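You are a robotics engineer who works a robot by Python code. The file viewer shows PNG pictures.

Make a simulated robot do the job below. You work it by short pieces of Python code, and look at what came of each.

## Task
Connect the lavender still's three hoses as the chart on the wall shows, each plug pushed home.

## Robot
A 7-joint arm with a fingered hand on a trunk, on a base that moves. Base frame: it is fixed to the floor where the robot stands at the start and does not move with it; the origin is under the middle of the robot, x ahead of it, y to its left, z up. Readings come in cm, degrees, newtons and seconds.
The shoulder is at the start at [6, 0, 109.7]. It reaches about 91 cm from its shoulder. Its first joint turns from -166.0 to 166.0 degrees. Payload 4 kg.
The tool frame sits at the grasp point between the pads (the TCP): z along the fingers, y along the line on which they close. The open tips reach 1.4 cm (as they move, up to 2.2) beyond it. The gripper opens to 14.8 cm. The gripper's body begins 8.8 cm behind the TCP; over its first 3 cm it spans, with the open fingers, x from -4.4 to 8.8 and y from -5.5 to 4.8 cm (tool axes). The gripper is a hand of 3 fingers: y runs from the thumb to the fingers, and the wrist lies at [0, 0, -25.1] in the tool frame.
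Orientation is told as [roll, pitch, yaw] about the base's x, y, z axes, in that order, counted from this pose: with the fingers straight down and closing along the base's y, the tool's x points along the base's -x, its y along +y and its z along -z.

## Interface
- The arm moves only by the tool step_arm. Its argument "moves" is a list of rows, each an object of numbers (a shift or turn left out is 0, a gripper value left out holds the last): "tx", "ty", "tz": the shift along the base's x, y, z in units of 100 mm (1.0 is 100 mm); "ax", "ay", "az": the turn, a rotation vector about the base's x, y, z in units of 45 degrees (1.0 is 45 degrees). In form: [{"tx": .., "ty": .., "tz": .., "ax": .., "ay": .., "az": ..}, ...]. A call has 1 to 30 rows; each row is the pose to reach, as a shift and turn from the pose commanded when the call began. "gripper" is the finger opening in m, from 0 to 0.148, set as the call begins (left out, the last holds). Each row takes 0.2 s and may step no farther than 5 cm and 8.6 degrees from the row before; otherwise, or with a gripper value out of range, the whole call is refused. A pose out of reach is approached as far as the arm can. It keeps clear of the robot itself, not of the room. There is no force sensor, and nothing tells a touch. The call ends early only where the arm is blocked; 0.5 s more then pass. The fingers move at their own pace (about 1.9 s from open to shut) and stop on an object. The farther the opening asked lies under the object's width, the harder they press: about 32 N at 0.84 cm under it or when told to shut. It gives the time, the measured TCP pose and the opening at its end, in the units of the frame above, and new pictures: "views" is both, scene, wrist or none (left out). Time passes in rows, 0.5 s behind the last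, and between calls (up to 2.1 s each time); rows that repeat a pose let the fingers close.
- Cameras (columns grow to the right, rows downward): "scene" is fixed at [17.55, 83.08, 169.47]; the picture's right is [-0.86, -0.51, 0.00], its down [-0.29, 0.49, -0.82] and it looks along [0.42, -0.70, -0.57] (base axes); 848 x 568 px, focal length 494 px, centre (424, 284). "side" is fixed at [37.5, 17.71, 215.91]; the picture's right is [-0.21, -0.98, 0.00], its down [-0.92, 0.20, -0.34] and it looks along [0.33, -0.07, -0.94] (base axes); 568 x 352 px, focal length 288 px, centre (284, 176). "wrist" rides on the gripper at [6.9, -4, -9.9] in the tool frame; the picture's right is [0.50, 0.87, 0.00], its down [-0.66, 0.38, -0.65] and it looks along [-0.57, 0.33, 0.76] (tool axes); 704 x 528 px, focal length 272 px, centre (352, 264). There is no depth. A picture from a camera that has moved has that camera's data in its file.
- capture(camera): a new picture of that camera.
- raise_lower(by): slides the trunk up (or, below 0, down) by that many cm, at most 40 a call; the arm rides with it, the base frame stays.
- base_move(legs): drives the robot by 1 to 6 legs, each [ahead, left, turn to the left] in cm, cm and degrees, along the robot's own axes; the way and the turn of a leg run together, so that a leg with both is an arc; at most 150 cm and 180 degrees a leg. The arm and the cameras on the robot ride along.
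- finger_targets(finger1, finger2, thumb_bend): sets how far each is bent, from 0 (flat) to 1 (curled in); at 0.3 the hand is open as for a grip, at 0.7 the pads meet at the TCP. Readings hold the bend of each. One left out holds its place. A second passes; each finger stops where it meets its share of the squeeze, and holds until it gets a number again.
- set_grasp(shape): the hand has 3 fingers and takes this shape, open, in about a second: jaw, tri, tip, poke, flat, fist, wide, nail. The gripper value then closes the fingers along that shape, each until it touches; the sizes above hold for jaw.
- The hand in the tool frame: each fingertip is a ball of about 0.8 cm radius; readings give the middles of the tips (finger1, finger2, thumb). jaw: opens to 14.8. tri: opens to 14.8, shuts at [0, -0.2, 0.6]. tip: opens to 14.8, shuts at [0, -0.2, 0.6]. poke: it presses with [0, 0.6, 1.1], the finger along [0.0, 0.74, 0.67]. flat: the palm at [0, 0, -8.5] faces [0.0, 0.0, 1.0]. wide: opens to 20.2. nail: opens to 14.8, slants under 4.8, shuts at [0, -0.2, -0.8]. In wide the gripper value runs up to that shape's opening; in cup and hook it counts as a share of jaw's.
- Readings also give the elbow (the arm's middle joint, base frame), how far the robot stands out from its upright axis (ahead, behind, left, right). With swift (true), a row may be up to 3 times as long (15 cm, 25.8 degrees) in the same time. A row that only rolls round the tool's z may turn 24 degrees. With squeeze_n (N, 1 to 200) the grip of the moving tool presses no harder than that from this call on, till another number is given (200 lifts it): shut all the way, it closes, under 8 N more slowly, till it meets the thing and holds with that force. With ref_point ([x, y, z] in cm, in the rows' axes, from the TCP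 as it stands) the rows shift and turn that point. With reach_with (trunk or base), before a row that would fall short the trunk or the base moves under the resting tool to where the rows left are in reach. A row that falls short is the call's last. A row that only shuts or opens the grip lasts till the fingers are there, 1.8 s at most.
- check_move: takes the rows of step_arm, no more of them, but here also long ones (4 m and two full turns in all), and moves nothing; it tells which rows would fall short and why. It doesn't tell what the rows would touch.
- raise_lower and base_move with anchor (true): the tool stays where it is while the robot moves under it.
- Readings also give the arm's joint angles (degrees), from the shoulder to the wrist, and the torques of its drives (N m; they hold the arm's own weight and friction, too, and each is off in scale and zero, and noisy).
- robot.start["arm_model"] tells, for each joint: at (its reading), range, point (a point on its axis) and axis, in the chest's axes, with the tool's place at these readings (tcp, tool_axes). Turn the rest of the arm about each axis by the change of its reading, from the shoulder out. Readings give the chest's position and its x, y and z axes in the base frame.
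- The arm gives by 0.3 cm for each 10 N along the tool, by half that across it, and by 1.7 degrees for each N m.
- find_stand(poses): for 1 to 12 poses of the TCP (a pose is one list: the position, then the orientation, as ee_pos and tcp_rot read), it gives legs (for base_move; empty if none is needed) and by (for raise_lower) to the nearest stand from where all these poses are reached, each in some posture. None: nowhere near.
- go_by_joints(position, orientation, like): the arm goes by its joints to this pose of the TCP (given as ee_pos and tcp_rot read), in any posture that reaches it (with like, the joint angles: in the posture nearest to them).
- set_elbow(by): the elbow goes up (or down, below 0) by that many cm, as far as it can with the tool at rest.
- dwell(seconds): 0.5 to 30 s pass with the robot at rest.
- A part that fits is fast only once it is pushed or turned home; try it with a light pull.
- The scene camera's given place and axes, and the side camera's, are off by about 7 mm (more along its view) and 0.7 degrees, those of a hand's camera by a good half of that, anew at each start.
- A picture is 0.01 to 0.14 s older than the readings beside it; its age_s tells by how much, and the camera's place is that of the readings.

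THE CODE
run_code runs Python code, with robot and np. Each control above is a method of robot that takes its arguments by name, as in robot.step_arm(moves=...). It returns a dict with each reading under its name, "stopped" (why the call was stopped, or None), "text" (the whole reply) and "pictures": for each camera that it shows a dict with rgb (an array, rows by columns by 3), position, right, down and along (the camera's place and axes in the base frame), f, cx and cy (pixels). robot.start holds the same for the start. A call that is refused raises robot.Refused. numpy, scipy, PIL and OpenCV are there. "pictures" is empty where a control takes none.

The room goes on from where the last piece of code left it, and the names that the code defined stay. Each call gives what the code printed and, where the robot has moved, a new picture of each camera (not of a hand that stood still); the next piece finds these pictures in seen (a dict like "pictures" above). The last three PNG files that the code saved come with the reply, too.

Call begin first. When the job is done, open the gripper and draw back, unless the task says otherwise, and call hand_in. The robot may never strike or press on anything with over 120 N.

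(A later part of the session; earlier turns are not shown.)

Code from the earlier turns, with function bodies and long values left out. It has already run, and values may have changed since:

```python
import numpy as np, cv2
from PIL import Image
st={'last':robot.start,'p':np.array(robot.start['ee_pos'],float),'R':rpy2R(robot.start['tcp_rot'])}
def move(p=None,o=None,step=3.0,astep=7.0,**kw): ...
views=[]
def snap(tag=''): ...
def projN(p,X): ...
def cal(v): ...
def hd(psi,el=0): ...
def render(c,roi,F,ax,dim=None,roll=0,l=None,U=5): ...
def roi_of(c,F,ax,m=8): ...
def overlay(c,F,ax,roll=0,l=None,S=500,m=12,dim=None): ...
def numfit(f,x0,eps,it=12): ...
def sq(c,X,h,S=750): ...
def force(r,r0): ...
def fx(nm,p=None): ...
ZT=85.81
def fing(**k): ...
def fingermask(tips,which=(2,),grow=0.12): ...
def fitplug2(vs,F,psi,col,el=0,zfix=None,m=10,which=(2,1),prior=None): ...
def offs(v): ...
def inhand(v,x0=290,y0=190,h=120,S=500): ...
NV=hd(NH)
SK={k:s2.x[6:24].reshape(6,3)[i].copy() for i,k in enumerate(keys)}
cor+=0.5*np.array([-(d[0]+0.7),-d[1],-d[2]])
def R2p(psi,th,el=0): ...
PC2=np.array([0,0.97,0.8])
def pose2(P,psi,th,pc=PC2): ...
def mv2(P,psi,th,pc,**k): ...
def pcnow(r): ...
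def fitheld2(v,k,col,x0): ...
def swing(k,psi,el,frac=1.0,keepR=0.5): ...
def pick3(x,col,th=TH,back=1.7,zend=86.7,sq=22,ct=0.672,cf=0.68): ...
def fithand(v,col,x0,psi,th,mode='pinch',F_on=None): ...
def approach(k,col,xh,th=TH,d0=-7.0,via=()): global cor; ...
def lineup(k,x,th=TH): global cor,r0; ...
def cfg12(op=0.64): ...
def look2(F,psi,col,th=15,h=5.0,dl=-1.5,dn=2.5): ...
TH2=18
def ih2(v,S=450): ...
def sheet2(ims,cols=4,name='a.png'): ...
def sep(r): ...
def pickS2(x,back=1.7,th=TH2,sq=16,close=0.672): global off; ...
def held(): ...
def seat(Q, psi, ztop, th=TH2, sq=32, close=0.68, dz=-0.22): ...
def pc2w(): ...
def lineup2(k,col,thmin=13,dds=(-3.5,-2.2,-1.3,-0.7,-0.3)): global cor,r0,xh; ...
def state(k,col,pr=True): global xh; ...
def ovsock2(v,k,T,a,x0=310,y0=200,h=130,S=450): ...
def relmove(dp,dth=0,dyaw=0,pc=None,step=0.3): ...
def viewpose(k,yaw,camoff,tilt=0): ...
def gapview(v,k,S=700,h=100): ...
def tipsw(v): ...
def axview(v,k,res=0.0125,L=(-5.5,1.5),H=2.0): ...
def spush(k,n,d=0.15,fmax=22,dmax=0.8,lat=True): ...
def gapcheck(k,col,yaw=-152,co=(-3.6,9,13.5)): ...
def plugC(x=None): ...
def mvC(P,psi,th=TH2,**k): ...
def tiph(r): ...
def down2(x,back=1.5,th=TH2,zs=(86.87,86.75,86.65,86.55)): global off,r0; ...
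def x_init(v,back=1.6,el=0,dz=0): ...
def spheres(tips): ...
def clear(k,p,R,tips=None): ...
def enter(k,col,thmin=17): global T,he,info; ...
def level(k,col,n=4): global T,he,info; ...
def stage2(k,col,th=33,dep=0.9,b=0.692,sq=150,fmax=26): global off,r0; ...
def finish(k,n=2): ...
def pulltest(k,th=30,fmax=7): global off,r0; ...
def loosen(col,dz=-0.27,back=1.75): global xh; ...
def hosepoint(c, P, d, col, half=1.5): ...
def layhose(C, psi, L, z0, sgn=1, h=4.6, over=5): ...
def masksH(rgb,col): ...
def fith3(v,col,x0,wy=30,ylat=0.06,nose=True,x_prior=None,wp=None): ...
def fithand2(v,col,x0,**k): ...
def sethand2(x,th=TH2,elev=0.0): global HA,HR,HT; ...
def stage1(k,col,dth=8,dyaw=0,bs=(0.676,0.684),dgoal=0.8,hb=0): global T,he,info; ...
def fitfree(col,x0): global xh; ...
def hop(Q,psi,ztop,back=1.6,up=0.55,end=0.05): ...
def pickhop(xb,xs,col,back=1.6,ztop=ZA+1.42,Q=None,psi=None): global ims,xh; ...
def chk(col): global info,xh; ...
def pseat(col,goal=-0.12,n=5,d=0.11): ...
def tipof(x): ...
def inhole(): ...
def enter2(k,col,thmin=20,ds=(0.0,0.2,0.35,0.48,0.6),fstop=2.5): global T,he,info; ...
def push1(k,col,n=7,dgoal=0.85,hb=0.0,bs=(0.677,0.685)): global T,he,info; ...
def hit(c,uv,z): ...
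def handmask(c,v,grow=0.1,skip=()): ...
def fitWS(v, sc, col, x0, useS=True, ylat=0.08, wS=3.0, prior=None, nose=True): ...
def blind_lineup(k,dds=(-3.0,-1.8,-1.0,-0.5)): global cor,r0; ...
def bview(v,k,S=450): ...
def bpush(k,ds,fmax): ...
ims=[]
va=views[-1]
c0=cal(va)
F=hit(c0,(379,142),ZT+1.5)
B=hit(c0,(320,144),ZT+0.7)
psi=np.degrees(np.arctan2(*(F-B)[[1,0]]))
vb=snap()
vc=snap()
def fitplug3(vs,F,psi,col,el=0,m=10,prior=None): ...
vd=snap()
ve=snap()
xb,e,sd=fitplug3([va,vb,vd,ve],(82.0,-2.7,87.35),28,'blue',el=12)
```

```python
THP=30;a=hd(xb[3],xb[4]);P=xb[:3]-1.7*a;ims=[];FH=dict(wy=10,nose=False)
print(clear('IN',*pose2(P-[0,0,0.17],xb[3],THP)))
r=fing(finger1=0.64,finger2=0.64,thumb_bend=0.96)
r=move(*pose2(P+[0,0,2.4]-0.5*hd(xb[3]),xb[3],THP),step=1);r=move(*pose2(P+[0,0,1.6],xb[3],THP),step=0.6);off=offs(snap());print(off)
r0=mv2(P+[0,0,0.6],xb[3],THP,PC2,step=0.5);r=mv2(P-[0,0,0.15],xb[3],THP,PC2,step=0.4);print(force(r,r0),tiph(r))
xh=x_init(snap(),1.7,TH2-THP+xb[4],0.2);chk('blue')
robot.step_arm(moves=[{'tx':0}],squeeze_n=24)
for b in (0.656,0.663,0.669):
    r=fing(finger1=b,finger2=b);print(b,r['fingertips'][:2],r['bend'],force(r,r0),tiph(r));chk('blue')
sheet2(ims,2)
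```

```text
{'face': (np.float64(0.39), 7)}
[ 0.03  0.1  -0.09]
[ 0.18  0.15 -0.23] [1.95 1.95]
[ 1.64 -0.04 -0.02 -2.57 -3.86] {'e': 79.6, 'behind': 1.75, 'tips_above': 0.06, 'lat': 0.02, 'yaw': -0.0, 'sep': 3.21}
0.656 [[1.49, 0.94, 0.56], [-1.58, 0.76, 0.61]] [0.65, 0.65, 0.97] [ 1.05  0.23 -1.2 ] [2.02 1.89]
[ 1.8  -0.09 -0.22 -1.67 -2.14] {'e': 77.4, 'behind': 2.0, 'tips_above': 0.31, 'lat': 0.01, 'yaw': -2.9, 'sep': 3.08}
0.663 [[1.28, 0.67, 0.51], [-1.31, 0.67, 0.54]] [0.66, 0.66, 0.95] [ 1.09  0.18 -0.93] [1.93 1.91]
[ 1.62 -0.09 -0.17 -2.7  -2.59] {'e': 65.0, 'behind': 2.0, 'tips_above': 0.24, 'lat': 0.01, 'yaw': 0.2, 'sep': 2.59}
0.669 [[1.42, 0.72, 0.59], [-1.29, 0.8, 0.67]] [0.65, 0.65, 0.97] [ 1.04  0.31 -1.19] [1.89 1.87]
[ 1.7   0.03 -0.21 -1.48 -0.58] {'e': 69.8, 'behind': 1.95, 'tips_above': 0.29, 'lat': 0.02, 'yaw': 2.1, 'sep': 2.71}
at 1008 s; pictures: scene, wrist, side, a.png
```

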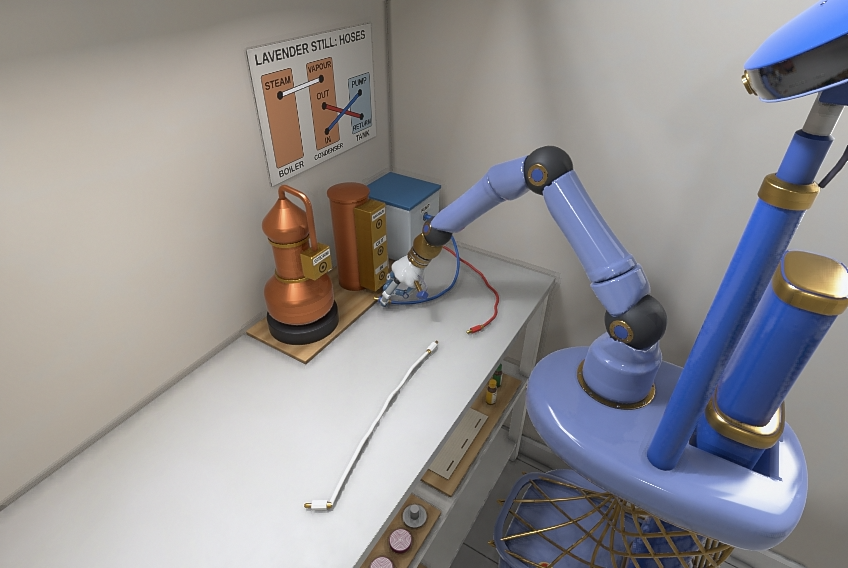

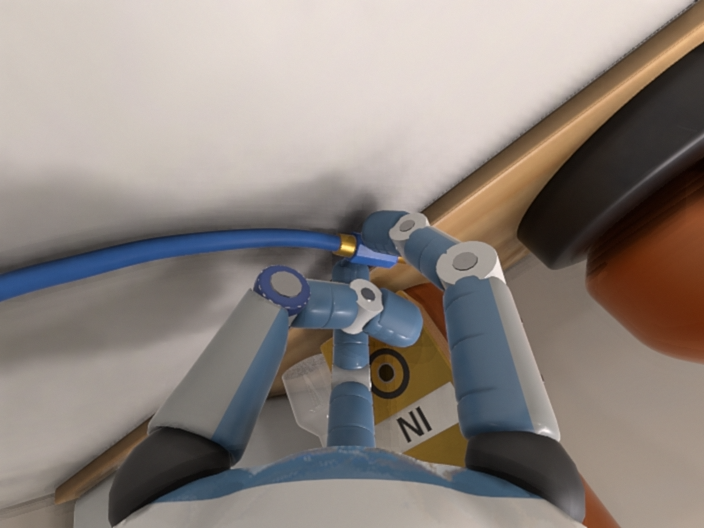

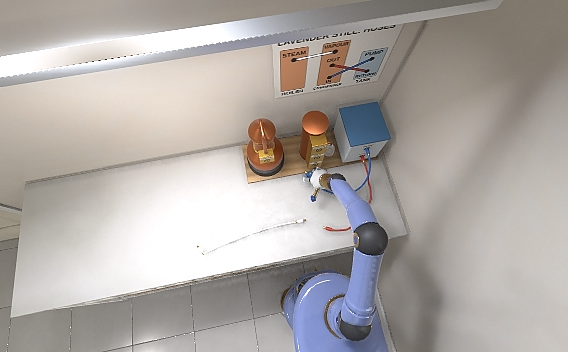

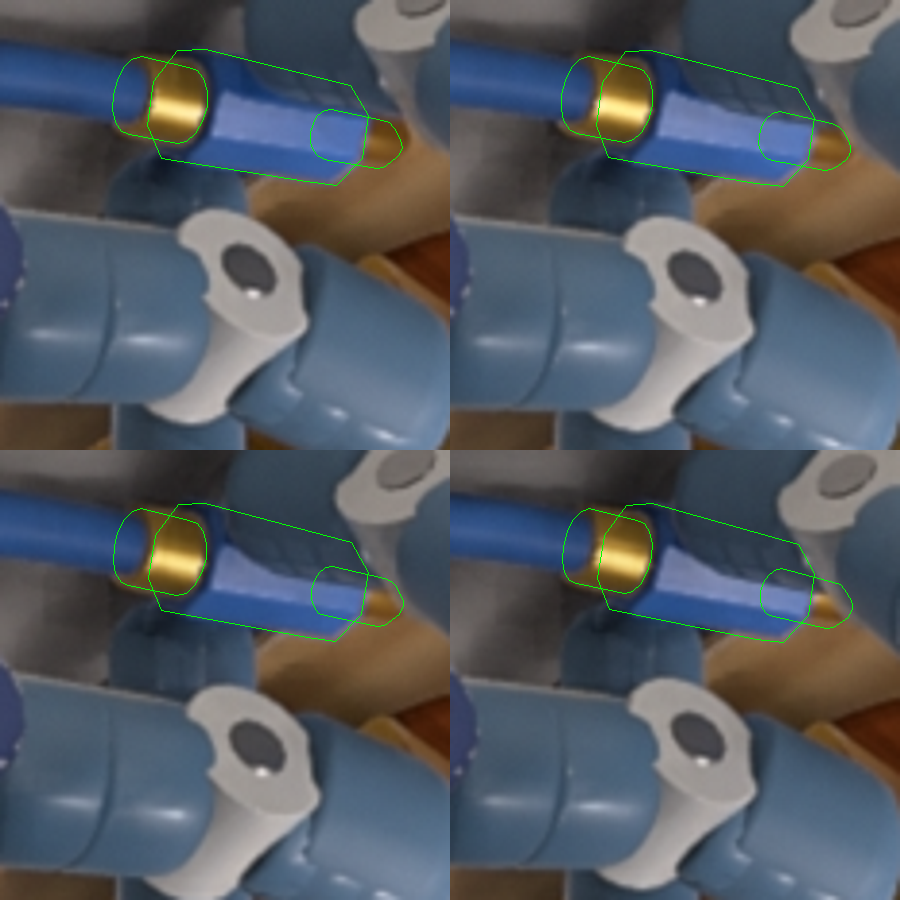

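```python
ims=[]
r=fing(finger1=0.645,finger2=0.645)
r=move(st['p']+[0,0,-0.6]+hd(xb[3])*0.1,step=0.4);print(force(r,r0),tiph(r));xh=x_init(snap(),1.7,-2,0.3);chk('blue')
for b in (0.657,0.664,0.669):
    r=fing(finger1=b,finger2=b);print(b,r['fingertips'][:2],r['bend'],force(r,r0),tiph(r));chk('blue')
sheet2(ims,2)
```

```text
[ 0.68  0.35 -0.5 ] [1.27 1.26]
[ 1.93  0.16  0.36  2.77 -1.22] {'e': 69.8, 'behind': 2.02, 'tips_above': -0.28, 'lat': 0.02, 'yaw': -0.1, 'sep': 3.37}
0.657 [[1.46, 0.85, 0.63], [-1.42, 0.91, 0.62]] [0.65, 0.65, 0.95] [ 0.81  0.29 -0.96] [1.26 1.31]
[ 1.81  0.15  0.41  3.53 -1.86] {'e': 54.1, 'behind': 1.94, 'tips_above': -0.33, 'lat': 0.01, 'yaw': 1.1, 'sep': 2.88}
0.664 [[1.22, 0.76, 0.63], [-1.34, 0.69, 0.62]] [0.66, 0.66, 0.96] [ 0.95  0.26 -1.85] [1.24 1.22]
[ 1.73  0.    0.35  1.43 -1.95] {'e': 53.3, 'behind': 2.01, 'tips_above': -0.33, 'lat': 0.01, 'yaw': -1.6, 'sep': 2.56}
0.669 [[1.35, 0.71, 0.73], [-1.45, 0.7, 0.44]] [0.66, 0.66, 0.97] [ 2.92  0.23 -3.4 ] [1.14 1.39]
[ 1.71 -0.17  0.43 -3.56 -1.56] {'e': 54.6, 'behind': 2.02, 'tips_above': -0.37, 'lat': 0.01, 'yaw': -2.0, 'sep': 2.81}
at 1014 s; pictures: scene, wrist, side, a.png
```

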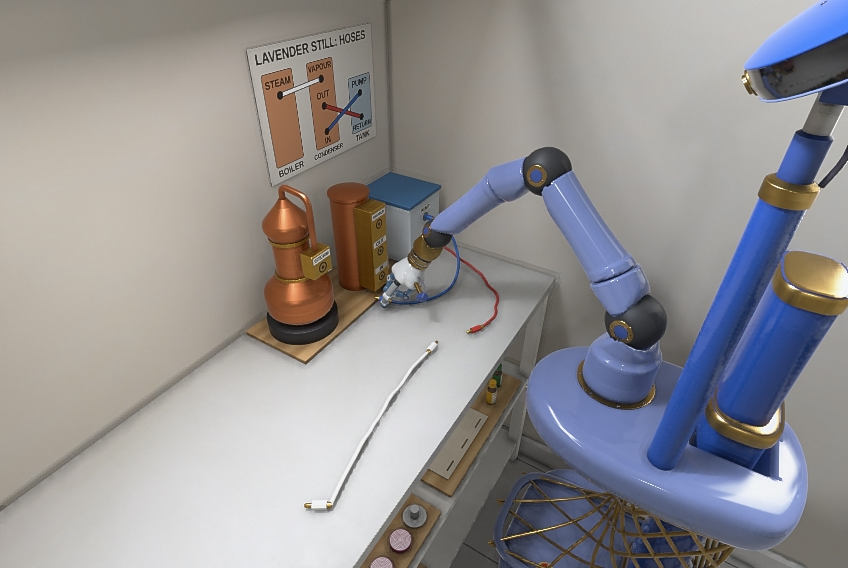

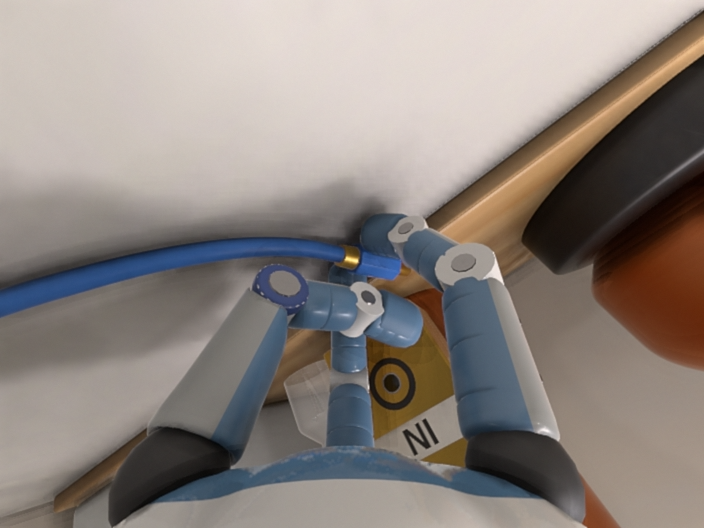

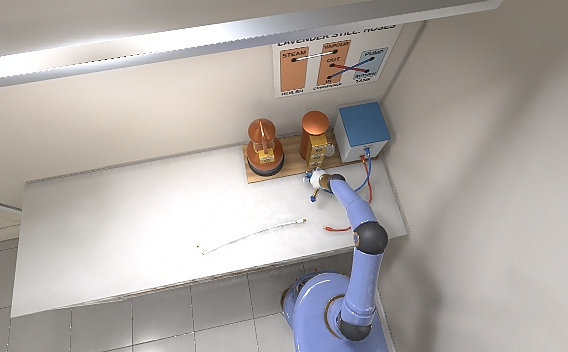

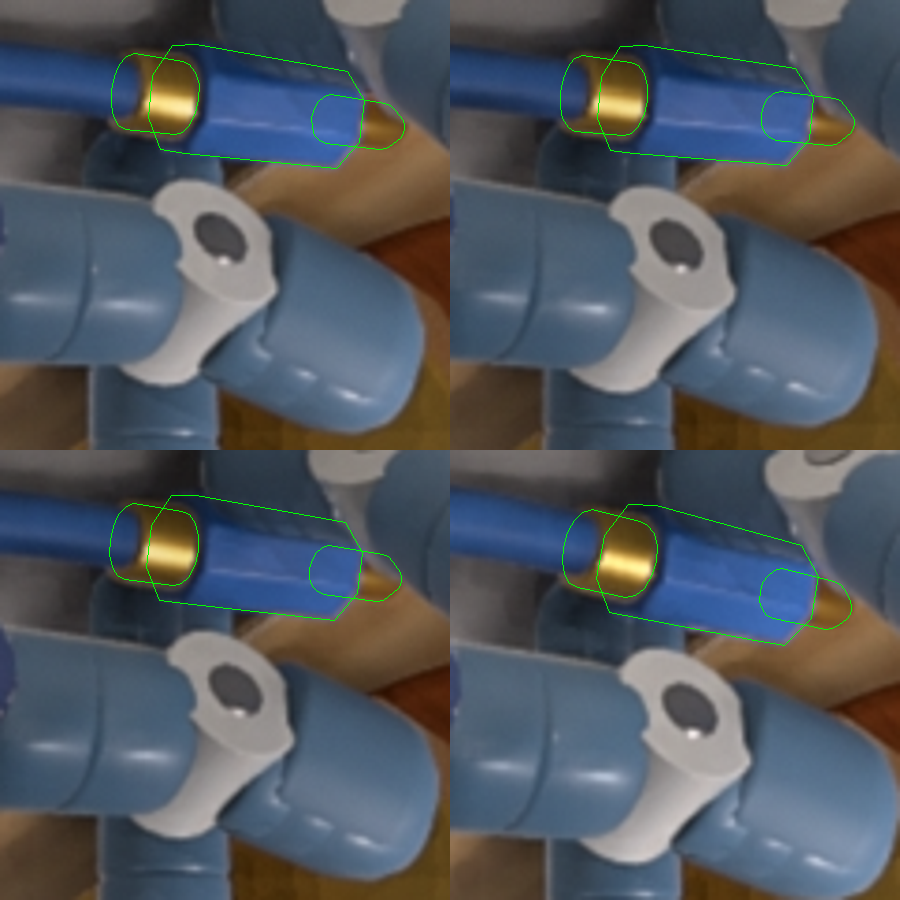

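```python
ims=[]
r=move(st['p']+[0,0,0.6]+hd(xb[3])*0.15,step=0.3);print(r['fingertips'][:2]);chk('blue')
robot.step_arm(moves=[{'tx':0}],squeeze_n=60)
for b in (0.677,0.684):
    r=fing(finger1=b,finger2=b);print(b,r['fingertips'][:2],r['bend']);ok=chk('blue')
    if not ok or abs(xh[3])>14: break
r=robot.dwell(seconds=1.5);st['last']=r;print(r['fingertips'][:2]);chk('blue')
sheet2(ims,2)
```

```text
[[1.07, 0.79, 0.62], [-1.45, 0.7, 0.44]]
[ 1.86 -0.37  0.26 -5.28 -2.44] {'e': 44.7, 'behind': 2.16, 'tips_above': -0.17, 'lat': 0.01, 'yaw': -3.2, 'sep': 2.53}
0.677 [[1.36, 0.74, 0.61], [-1.4, 0.72, 0.62]] [0.66, 0.66, 0.97]
[ 1.8  -0.06  0.06 -1.54 -9.16] {'e': 42.7, 'behind': 2.07, 'tips_above': -0.29, 'lat': 0.01, 'yaw': -0.3, 'sep': 2.76}
0.684 [[1.18, 0.49, 0.83], [-1.37, 0.33, 0.68]] [0.66, 0.67, 0.95]
[ 1.48 -0.33 -0.12 -7.2  -5.96] {'e': 43.9, 'behind': 2.03, 'tips_above': -0.22, 'lat': 0.02, 'yaw': -4.5, 'sep': 2.56}
[[1.18, 0.49, 0.83], [-1.37, 0.33, 0.68]]
[ 1.48 -0.33 -0.11 -7.16 -5.96] {'e': 46.6, 'behind': 2.03, 'tips_above': -0.23, 'lat': 0.01, 'yaw': -4.5, 'sep': 2.56}
at 1019 s; pictures: scene, wrist, side, a.png
```

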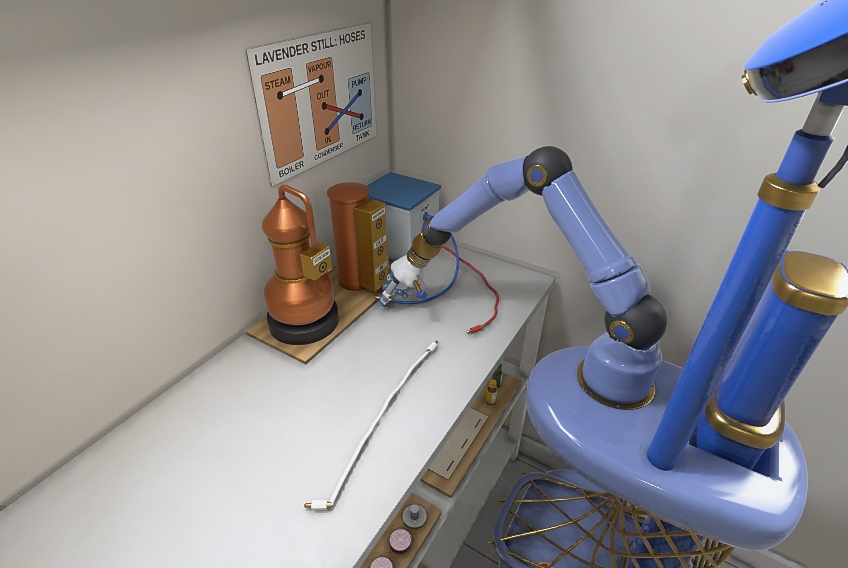

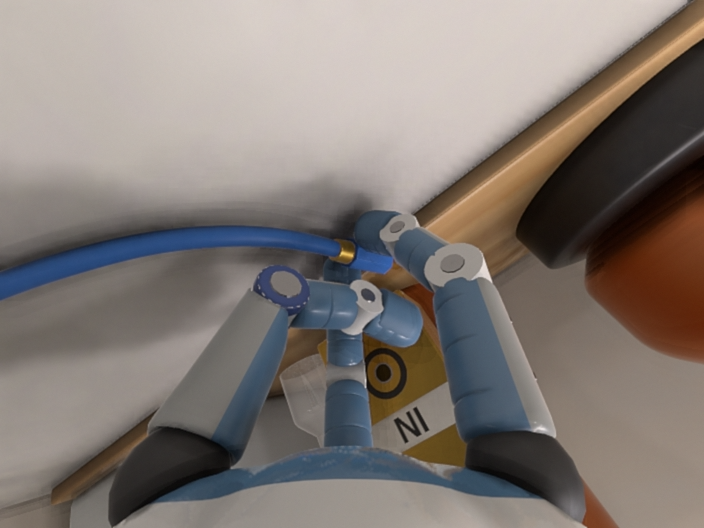

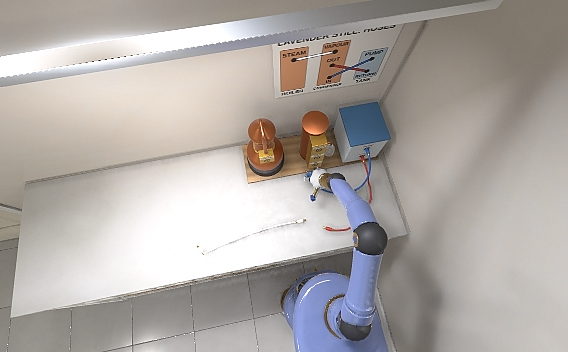

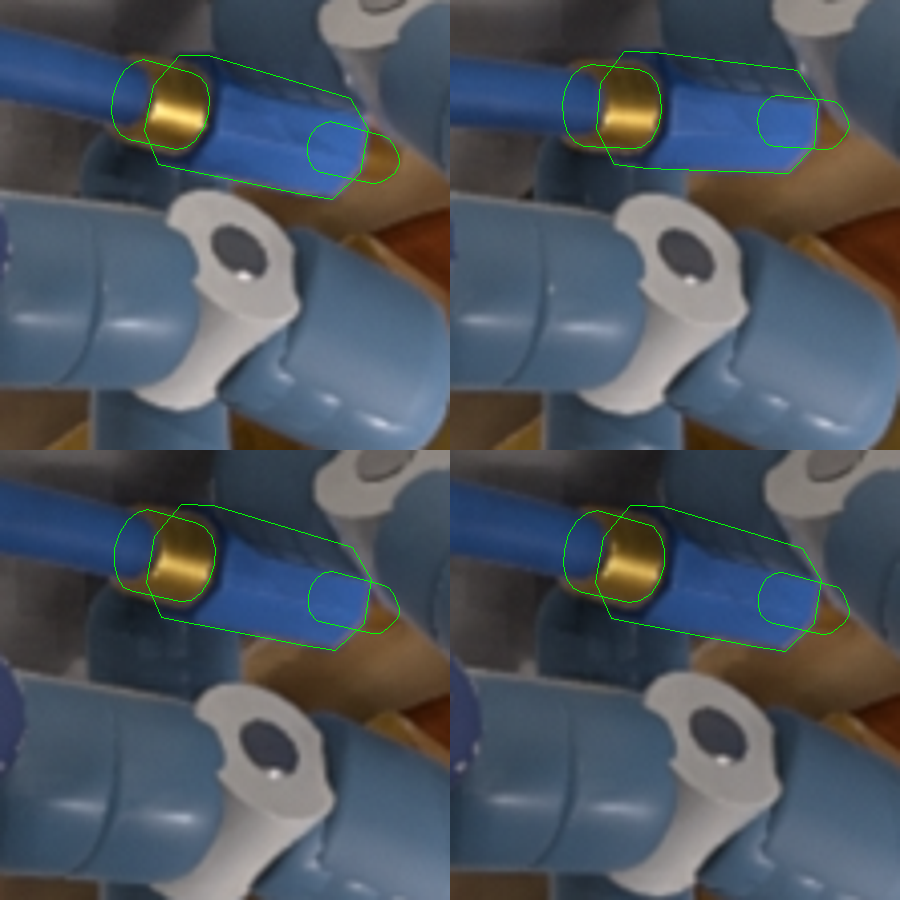

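```python
ims=[]
r=move(st['p']+[0,0,1.0],step=0.5);r=mvC((72,-6,90.5),5,th=24,step=1.2,astep=5)
FH=dict(wy=10,nose=True);chk('blue');q=views[-1]
a=xh;b=fith3(q,'blue',xh,wy=10,nose=False)[0];print(a,b,tipof(a)-tipof(b));dtip=np.clip(tipof(a)-tipof(b),-0.12,0.12)
Image.fromarray(ims[-1]).save('b.png')
FH['nose']=False;xh=b
v=lineup2('IN','blue',thmin=20)
```

```text
[ 1.49 -0.29 -0.14 -5.78 -6.55] {'e': 66.9, 'behind': 2.04, 'tips_above': -0.22, 'lat': 0.01, 'yaw': -4.5, 'sep': 2.56}
[ 1.49 -0.29 -0.14 -5.78 -6.55] [ 1.47 -0.33 -0.14 -6.63 -6.75] [0.02 0.06 0.01]
-3.5 tip [-3.46 -0.07 -0.08] head/el [-1.67 -0.05] [ 1.44 -0.35 -0.12 -7.34 -6.55] {'e': 46.3, 'behind': 1.98, 'tips_above': -0.24, 'lat': 0.0, 'yaw': -4.5, 'sep': 2.56}
-2.2 tip [-2.28  0.09  0.05] head/el [-0.82 -0.17] [ 1.44 -0.34 -0.12 -7.1  -6.57] {'e': 44.6, 'behind': 1.98, 'tips_above': -0.24, 'lat': 0.0, 'yaw': -4.5, 'sep': 2.56}
-1.3 tip [-1.32 -0.04  0.04] head/el [-0.69  0.16] [ 1.44 -0.33 -0.11 -6.98 -6.29] {'e': 53.7, 'behind': 1.98, 'tips_above': -0.23, 'lat': 0.0, 'yaw': -4.5, 'sep': 2.56}
-0.7 tip [-0.76 -0.11  0.02] head/el [-0.47 -0.12] [ 1.45 -0.33 -0.11 -6.8  -6.06] {'e': 53.5, 'behind': 2.0, 'tips_above': -0.23, 'lat': 0.0, 'yaw': -4.5, 'sep': 2.56}
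-0.3 tip [-0.33 -0.01  0.03] head/el [-0.33  0.45] [ 1.46 -0.32 -0.09 -6.62 -5.51] {'e': 55.0, 'behind': 2.0, 'tips_above': -0.24, 'lat': 0.01, 'yaw': -4.5, 'sep': 2.56}
at 1027 s; pictures: scene, wrist, side, b.png, a.png
```

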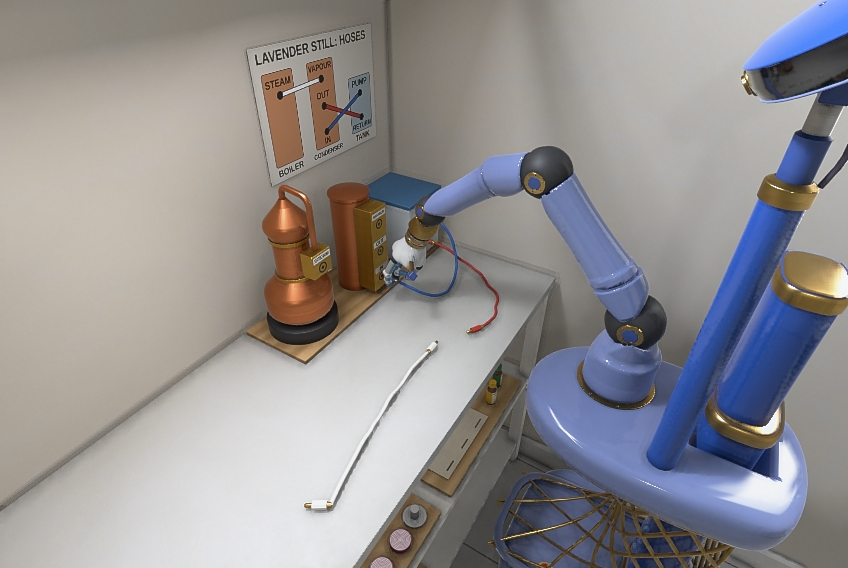

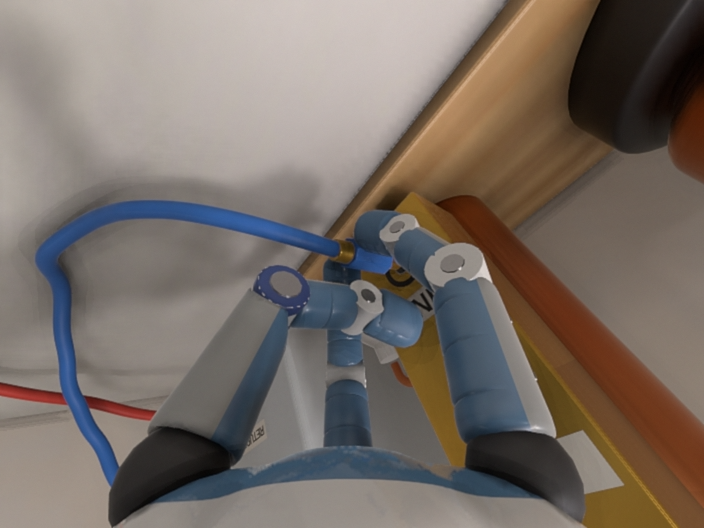

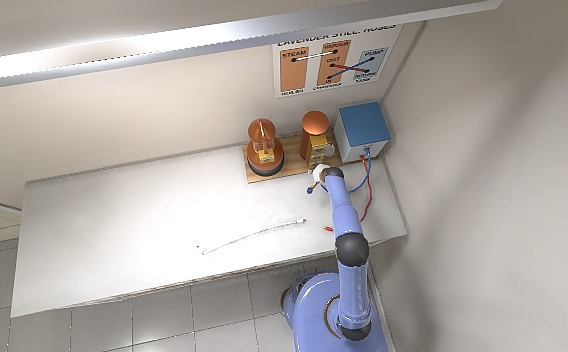

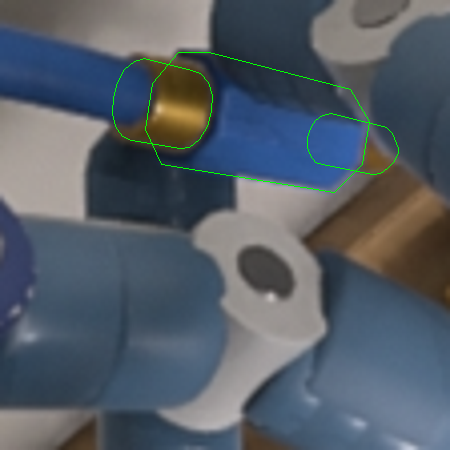

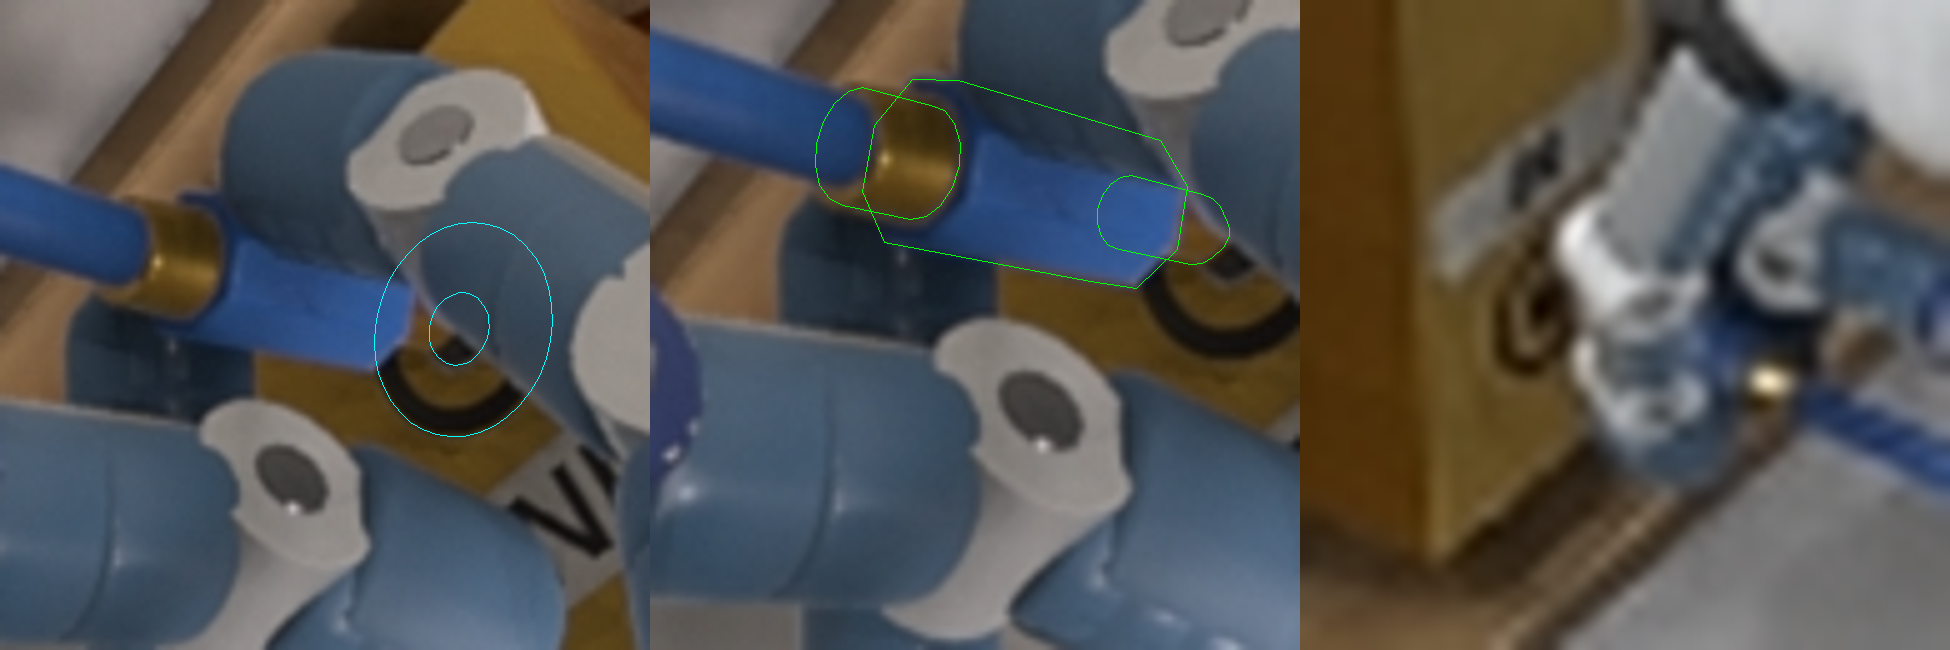

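```python
import inspect
print(dtip, FH, cor, xh)
dtip=np.array([dtip[0],0.11,dtip[2]])
ims=[]
ok=enter2('IN','blue');print(ok)
sheet2(ims,3)
```

```text
[0.02 0.06 0.01] {'wy': 10, 'nose': False} [-0.03 -0.02 -0.01] [ 1.46 -0.32 -0.09 -6.62 -5.51]
0.0 [23.2, -0.2, -84.3]
  tip [-0.08 -0.04 -0.08] head/el [-1.01 -0.36] {'e': 52.9, 'behind': 1.99, 'tips_above': -0.24, 'lat': 0.01, 'yaw': -4.5, 'sep': 2.56} F [ 0.62 -0.21 -0.45]
0.2 [23.3, -0.2, -84.3]
  tip [ 0.15  0.01 -0.14] head/el [-1.22 -0.29] {'e': 55.0, 'behind': 1.99, 'tips_above': -0.24, 'lat': 0.01, 'yaw': -4.5, 'sep': 2.56} F [-0.47  0.08  0.82]
0.35 [23.2, -0.2, -84.3]
  tip [ 0.27 -0.09 -0.15] head/el [-1.5   0.36] {'e': 49.7, 'behind': 1.97, 'tips_above': -0.24, 'lat': 0.0, 'yaw': -4.5, 'sep': 2.56} F [0.33 0.17 0.24]
0.48 [23.3, -0.3, -84.4]
  tip [ 0.35 -0.12  0.06] head/el [ 7.88 -1.62] {'e': 70.7, 'behind': 1.72, 'tips_above': -0.22, 'lat': -0.01, 'yaw': 17.4, 'sep': 2.21} F [2.07 2.24 0.28]
True
at 1030 s; pictures: scene, wrist, side, a.png
```

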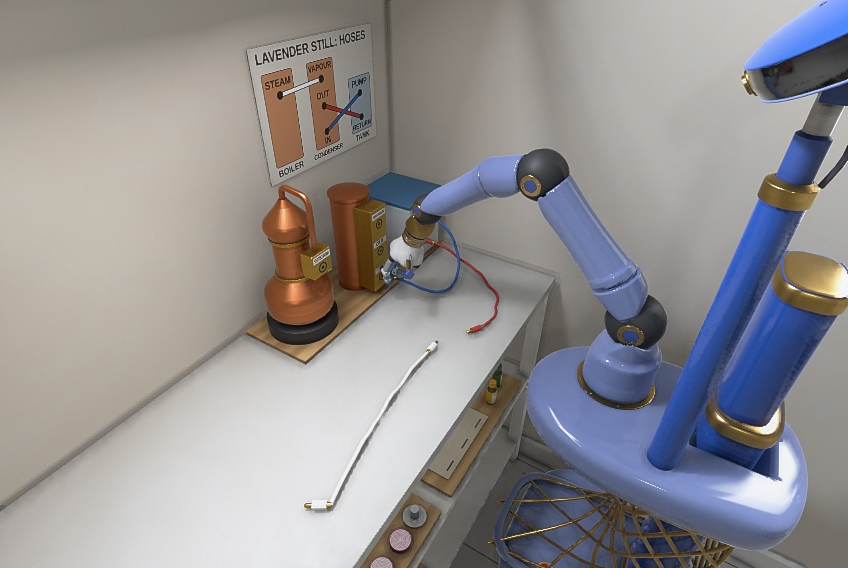

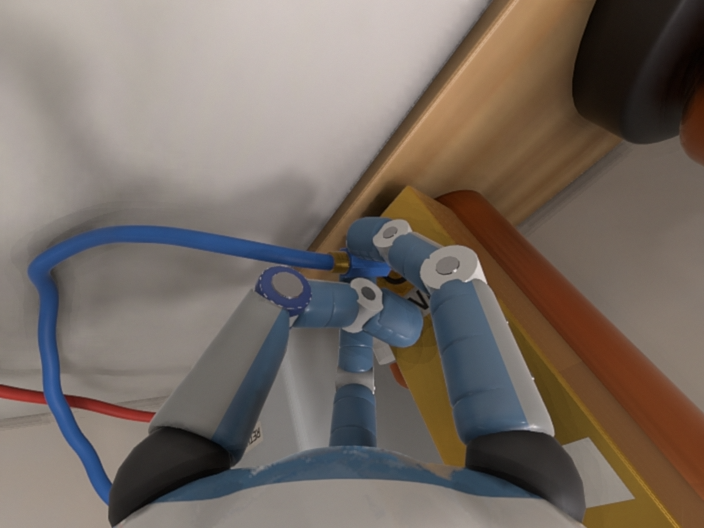

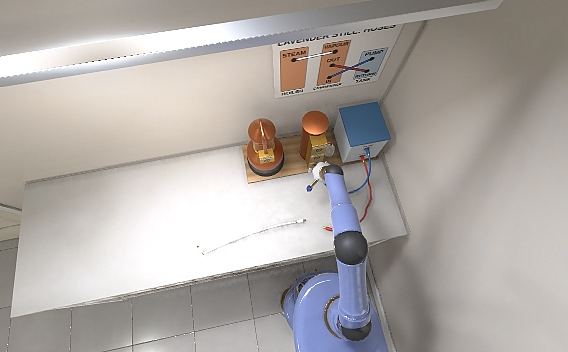

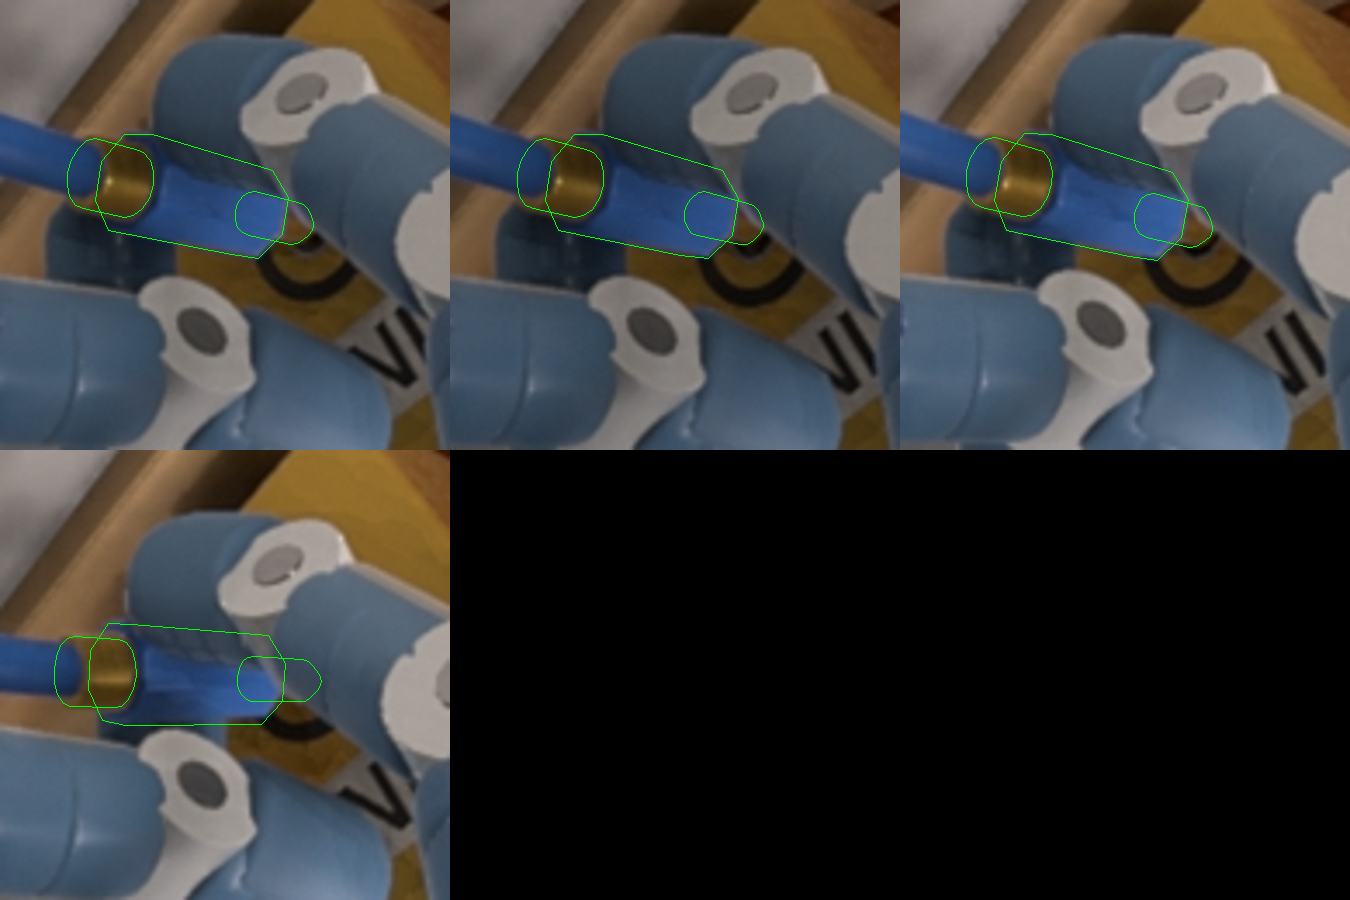

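```python
r=st['last'];print(r['text'][:1500])
for v in views[-5:]:
    print(tipsw(v)-SK['IN'])
a=inhand(views[-2],300,195,150,700);b=inhand(views[-1],300,195,150,700)
Image.fromarray(np.hstack([a,b])).save('a.png')
```

```text
time: 1029.6
ee_pos: [79.09, -6.53, 92.72]
tcp_rot: [23.3, -0.3, -84.4]
gripper_width: 2.82
shape: fingers
bend: [0.71, 0.64, 0.97]
fingertips: [[0.54, 0.43, 0.5], [-1.57, 1.06, 0.7], [-0.06, 2.7, -3.2]]
joint angles: [-2.4, 36.1, -11.4, 91.9, 21.5, 31.1, -27.8]
joint torques: [-2.61, -17.23, -0.01, -8.23, 0.1, -0.61, 0.01]
elbow: [41.8, -2.07, 132.71]
joints allow a turn about the tool's z of: [230.0, -200.0]
trunk travel left (down, up): [-50.9, 8.1]
robot x, y, heading: [13.25, -1.73, -0.1]
stands out: [69.2, 30.3, 32.9, 28.3]
chest position: [13.13, -2.14, 107.23]
chest axes: [[1.0, -0.0037, -0.0001], [0.0037, 1.0, 0.0001], [0.0001, -0.0001, 1.0]]
[[-3.77  1.28 -0.28]
 [-3.7  -1.27 -0.19]]
[[-3.5   1.29 -0.34]
 [-3.45 -1.27 -0.25]]
[[-3.27  1.36 -0.41]
 [-3.22 -1.2  -0.32]]
[[-3.13  1.27 -0.46]
 [-3.08 -1.28 -0.37]]
[[-3.18  0.48 -0.11]
 [-2.32 -1.55 -0.03]]
at 1030 s; pictures: a.png
```

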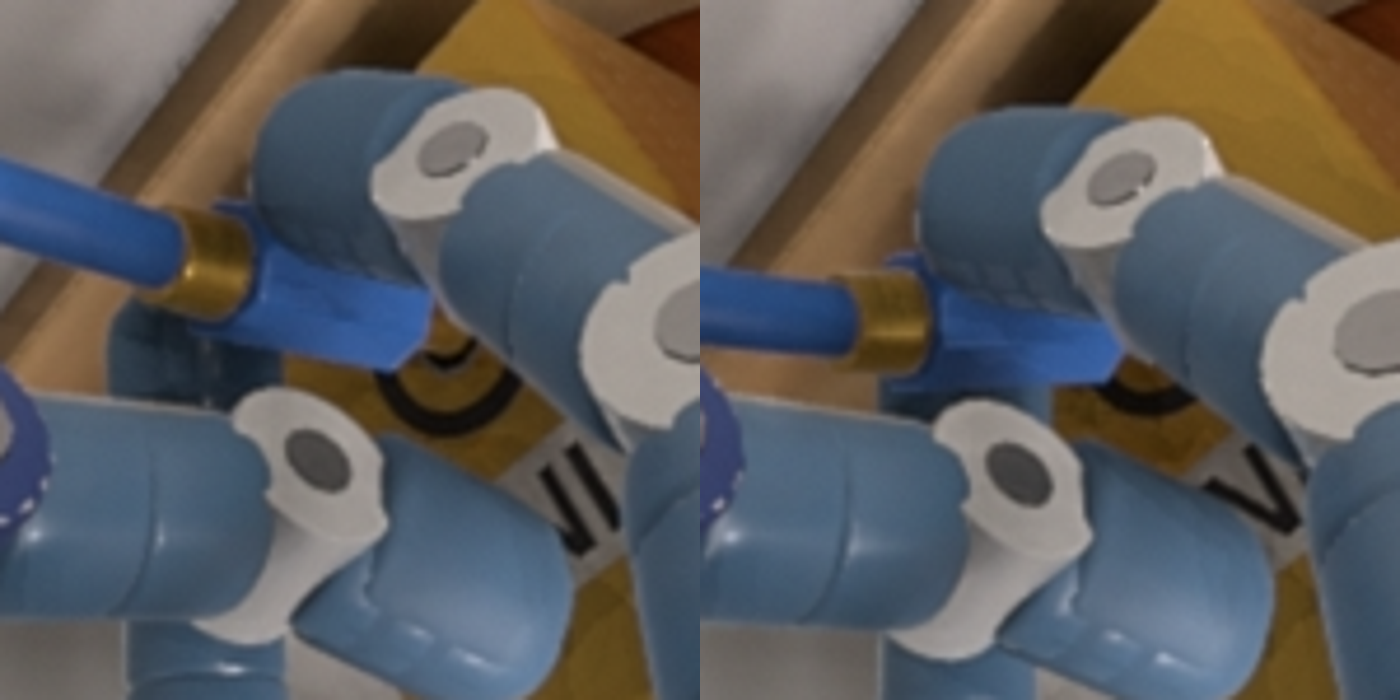

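```python
for v in views[-5:]:
    print(v['tips'],cal(v)['tp'],v['ee'],v['cp']+off)
r=robot.dwell(seconds=0.5);st['last']=r;print(r['bend'],r['fingertips'],r['ee_pos'],r['tcp_rot'])
ims=[];T,he,info=state('IN','blue');print(xh)
Image.fromarray(np.hstack([inhand(views[-1],300,195,150,700),sq(fx('scene'),SK['IN']-NV*2,14,700)])).save('a.png')
```

```text
[[1.18, 0.49, 0.83], [-1.37, 0.33, 0.68], [-0.06, 2.7, -3.2]] [78.42 -6.42 92.85] [78.41 -6.42 92.86] [78.44 -6.37 92.75]
[[1.18, 0.49, 0.83], [-1.37, 0.33, 0.68], [-0.06, 2.7, -3.2]] [78.69 -6.41 92.8 ] [78.56 -6.44 92.87] [78.74 -6.41 92.74]
[[1.18, 0.49, 0.83], [-1.37, 0.33, 0.68], [-0.06, 2.7, -3.2]] [78.92 -6.34 92.73] [78.92 -6.34 92.66] [78.94 -6.41 92.74]
[[1.18, 0.49, 0.83], [-1.37, 0.33, 0.68], [-0.06, 2.7, -3.2]] [79.05 -6.42 92.68] [78.99 -6.46 92.67] [79.09 -6.41 92.74]
[[0.54, 0.43, 0.5], [-1.57, 1.06, 0.7], [-0.06, 2.7, -3.2]] [79.13 -6.56 92.75] [79.09 -6.53 92.72] [79.22 -6.41 92.74]
[0.7, 0.64, 0.98] [[0.73, 0.37, 0.58], [-1.3, 1.32, 0.73], [-0.06, 2.7, -3.2]] [79.11, -6.53, 92.69] [23.5, -0.3, -84.6]
  tip [0.16 0.11 0.15] head/el [ 8.2  -1.22] {'e': 90.5, 'behind': 1.42, 'tips_above': -0.31, 'lat': -0.01, 'yaw': 25.1, 'sep': 2.25} F [ 1.46  3.32 -0.07]
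[ 1.28 -0.22  0.25  2.86 -6.6 ]
at 1032 s; pictures: scene, wrist, side, a.png
```

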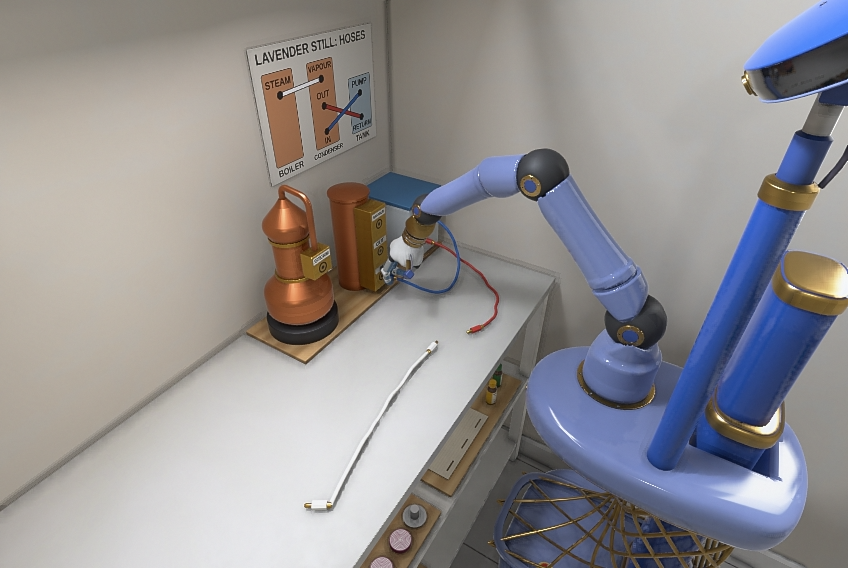

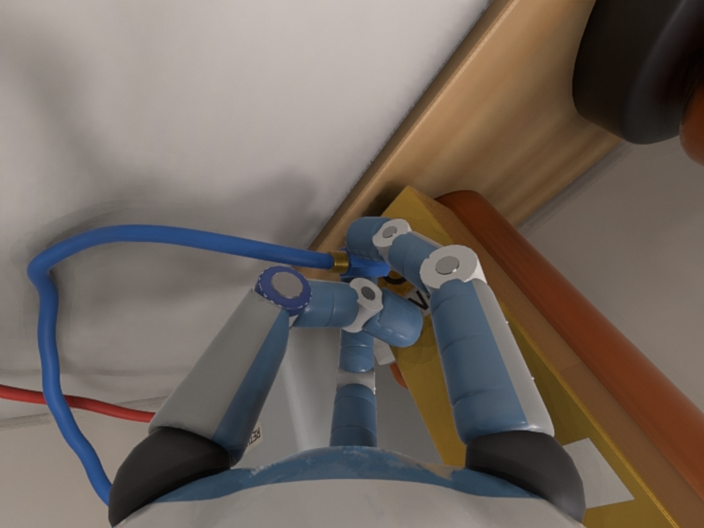

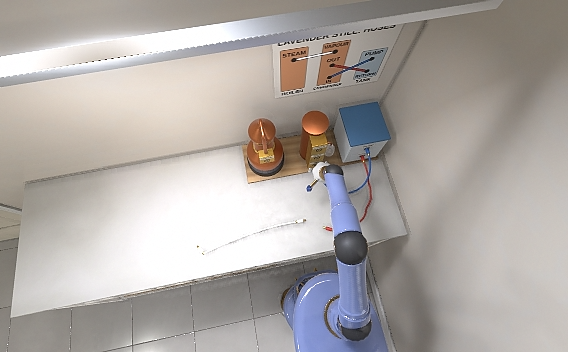

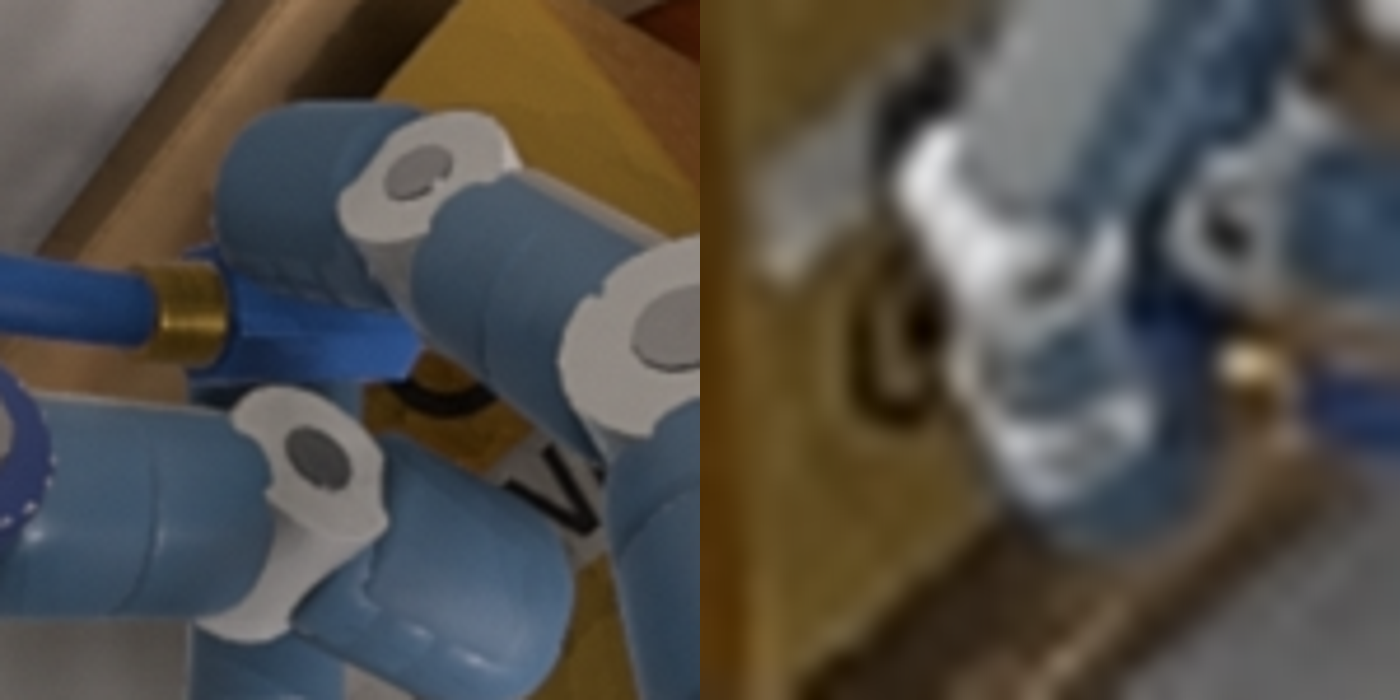

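```python
def nosept():
    R=R2p(0,TH2);return PC2+R.T@(xh[:3]+1.4*hd(xh[3],xh[4]))
print(clear('IN',cal(views[-1])['tp'],st['R']))
FH=dict(wy=100,nose=False,ylat=0.15)
ims=[]
for i in range(2):
    r=relmove(NV*0.02,dyaw=-3.5,pc=nosept());T,he,info=state('IN','blue');print(r['bend'],r['fingertips'][:2],r['tcp_rot'],clear('IN',cal(views[-1])['tp'],st['R']))
    if np.linalg.norm(force(r,r0))>7 or info['sep']<2.0: break
sheet2(ims,3)
```

```text
{'face': (np.float64(0.67), 7)}
  tip [ 0.22 -0.04  0.19] head/el [ 4.31 -2.2 ] {'e': 71.6, 'behind': 1.49, 'tips_above': -0.2, 'lat': -0.07, 'yaw': 30.3, 'sep': 2.53} F [ 2.65  3.23 -0.47]
[0.7, 0.64, 0.98] [[0.85, 0.15, 0.43], [-1.33, 1.43, 0.61]] [23.4, -0.3, -87.9] {'face': (np.float64(0.65), 7)}
  tip [0.17 0.01 0.1 ] head/el [ 1.   -2.37] {'e': 73.9, 'behind': 1.5, 'tips_above': -0.22, 'lat': -0.1, 'yaw': 29.7, 'sep': 2.46} F [ 2.87  3.32 -0.12]
[0.7, 0.64, 0.98] [[0.85, 0.15, 0.43], [-1.28, 1.36, 0.64]] [23.6, -0.4, -91.3] {'face': (np.float64(0.9), 7)}
at 1033 s; pictures: scene, wrist, side, a.png
```

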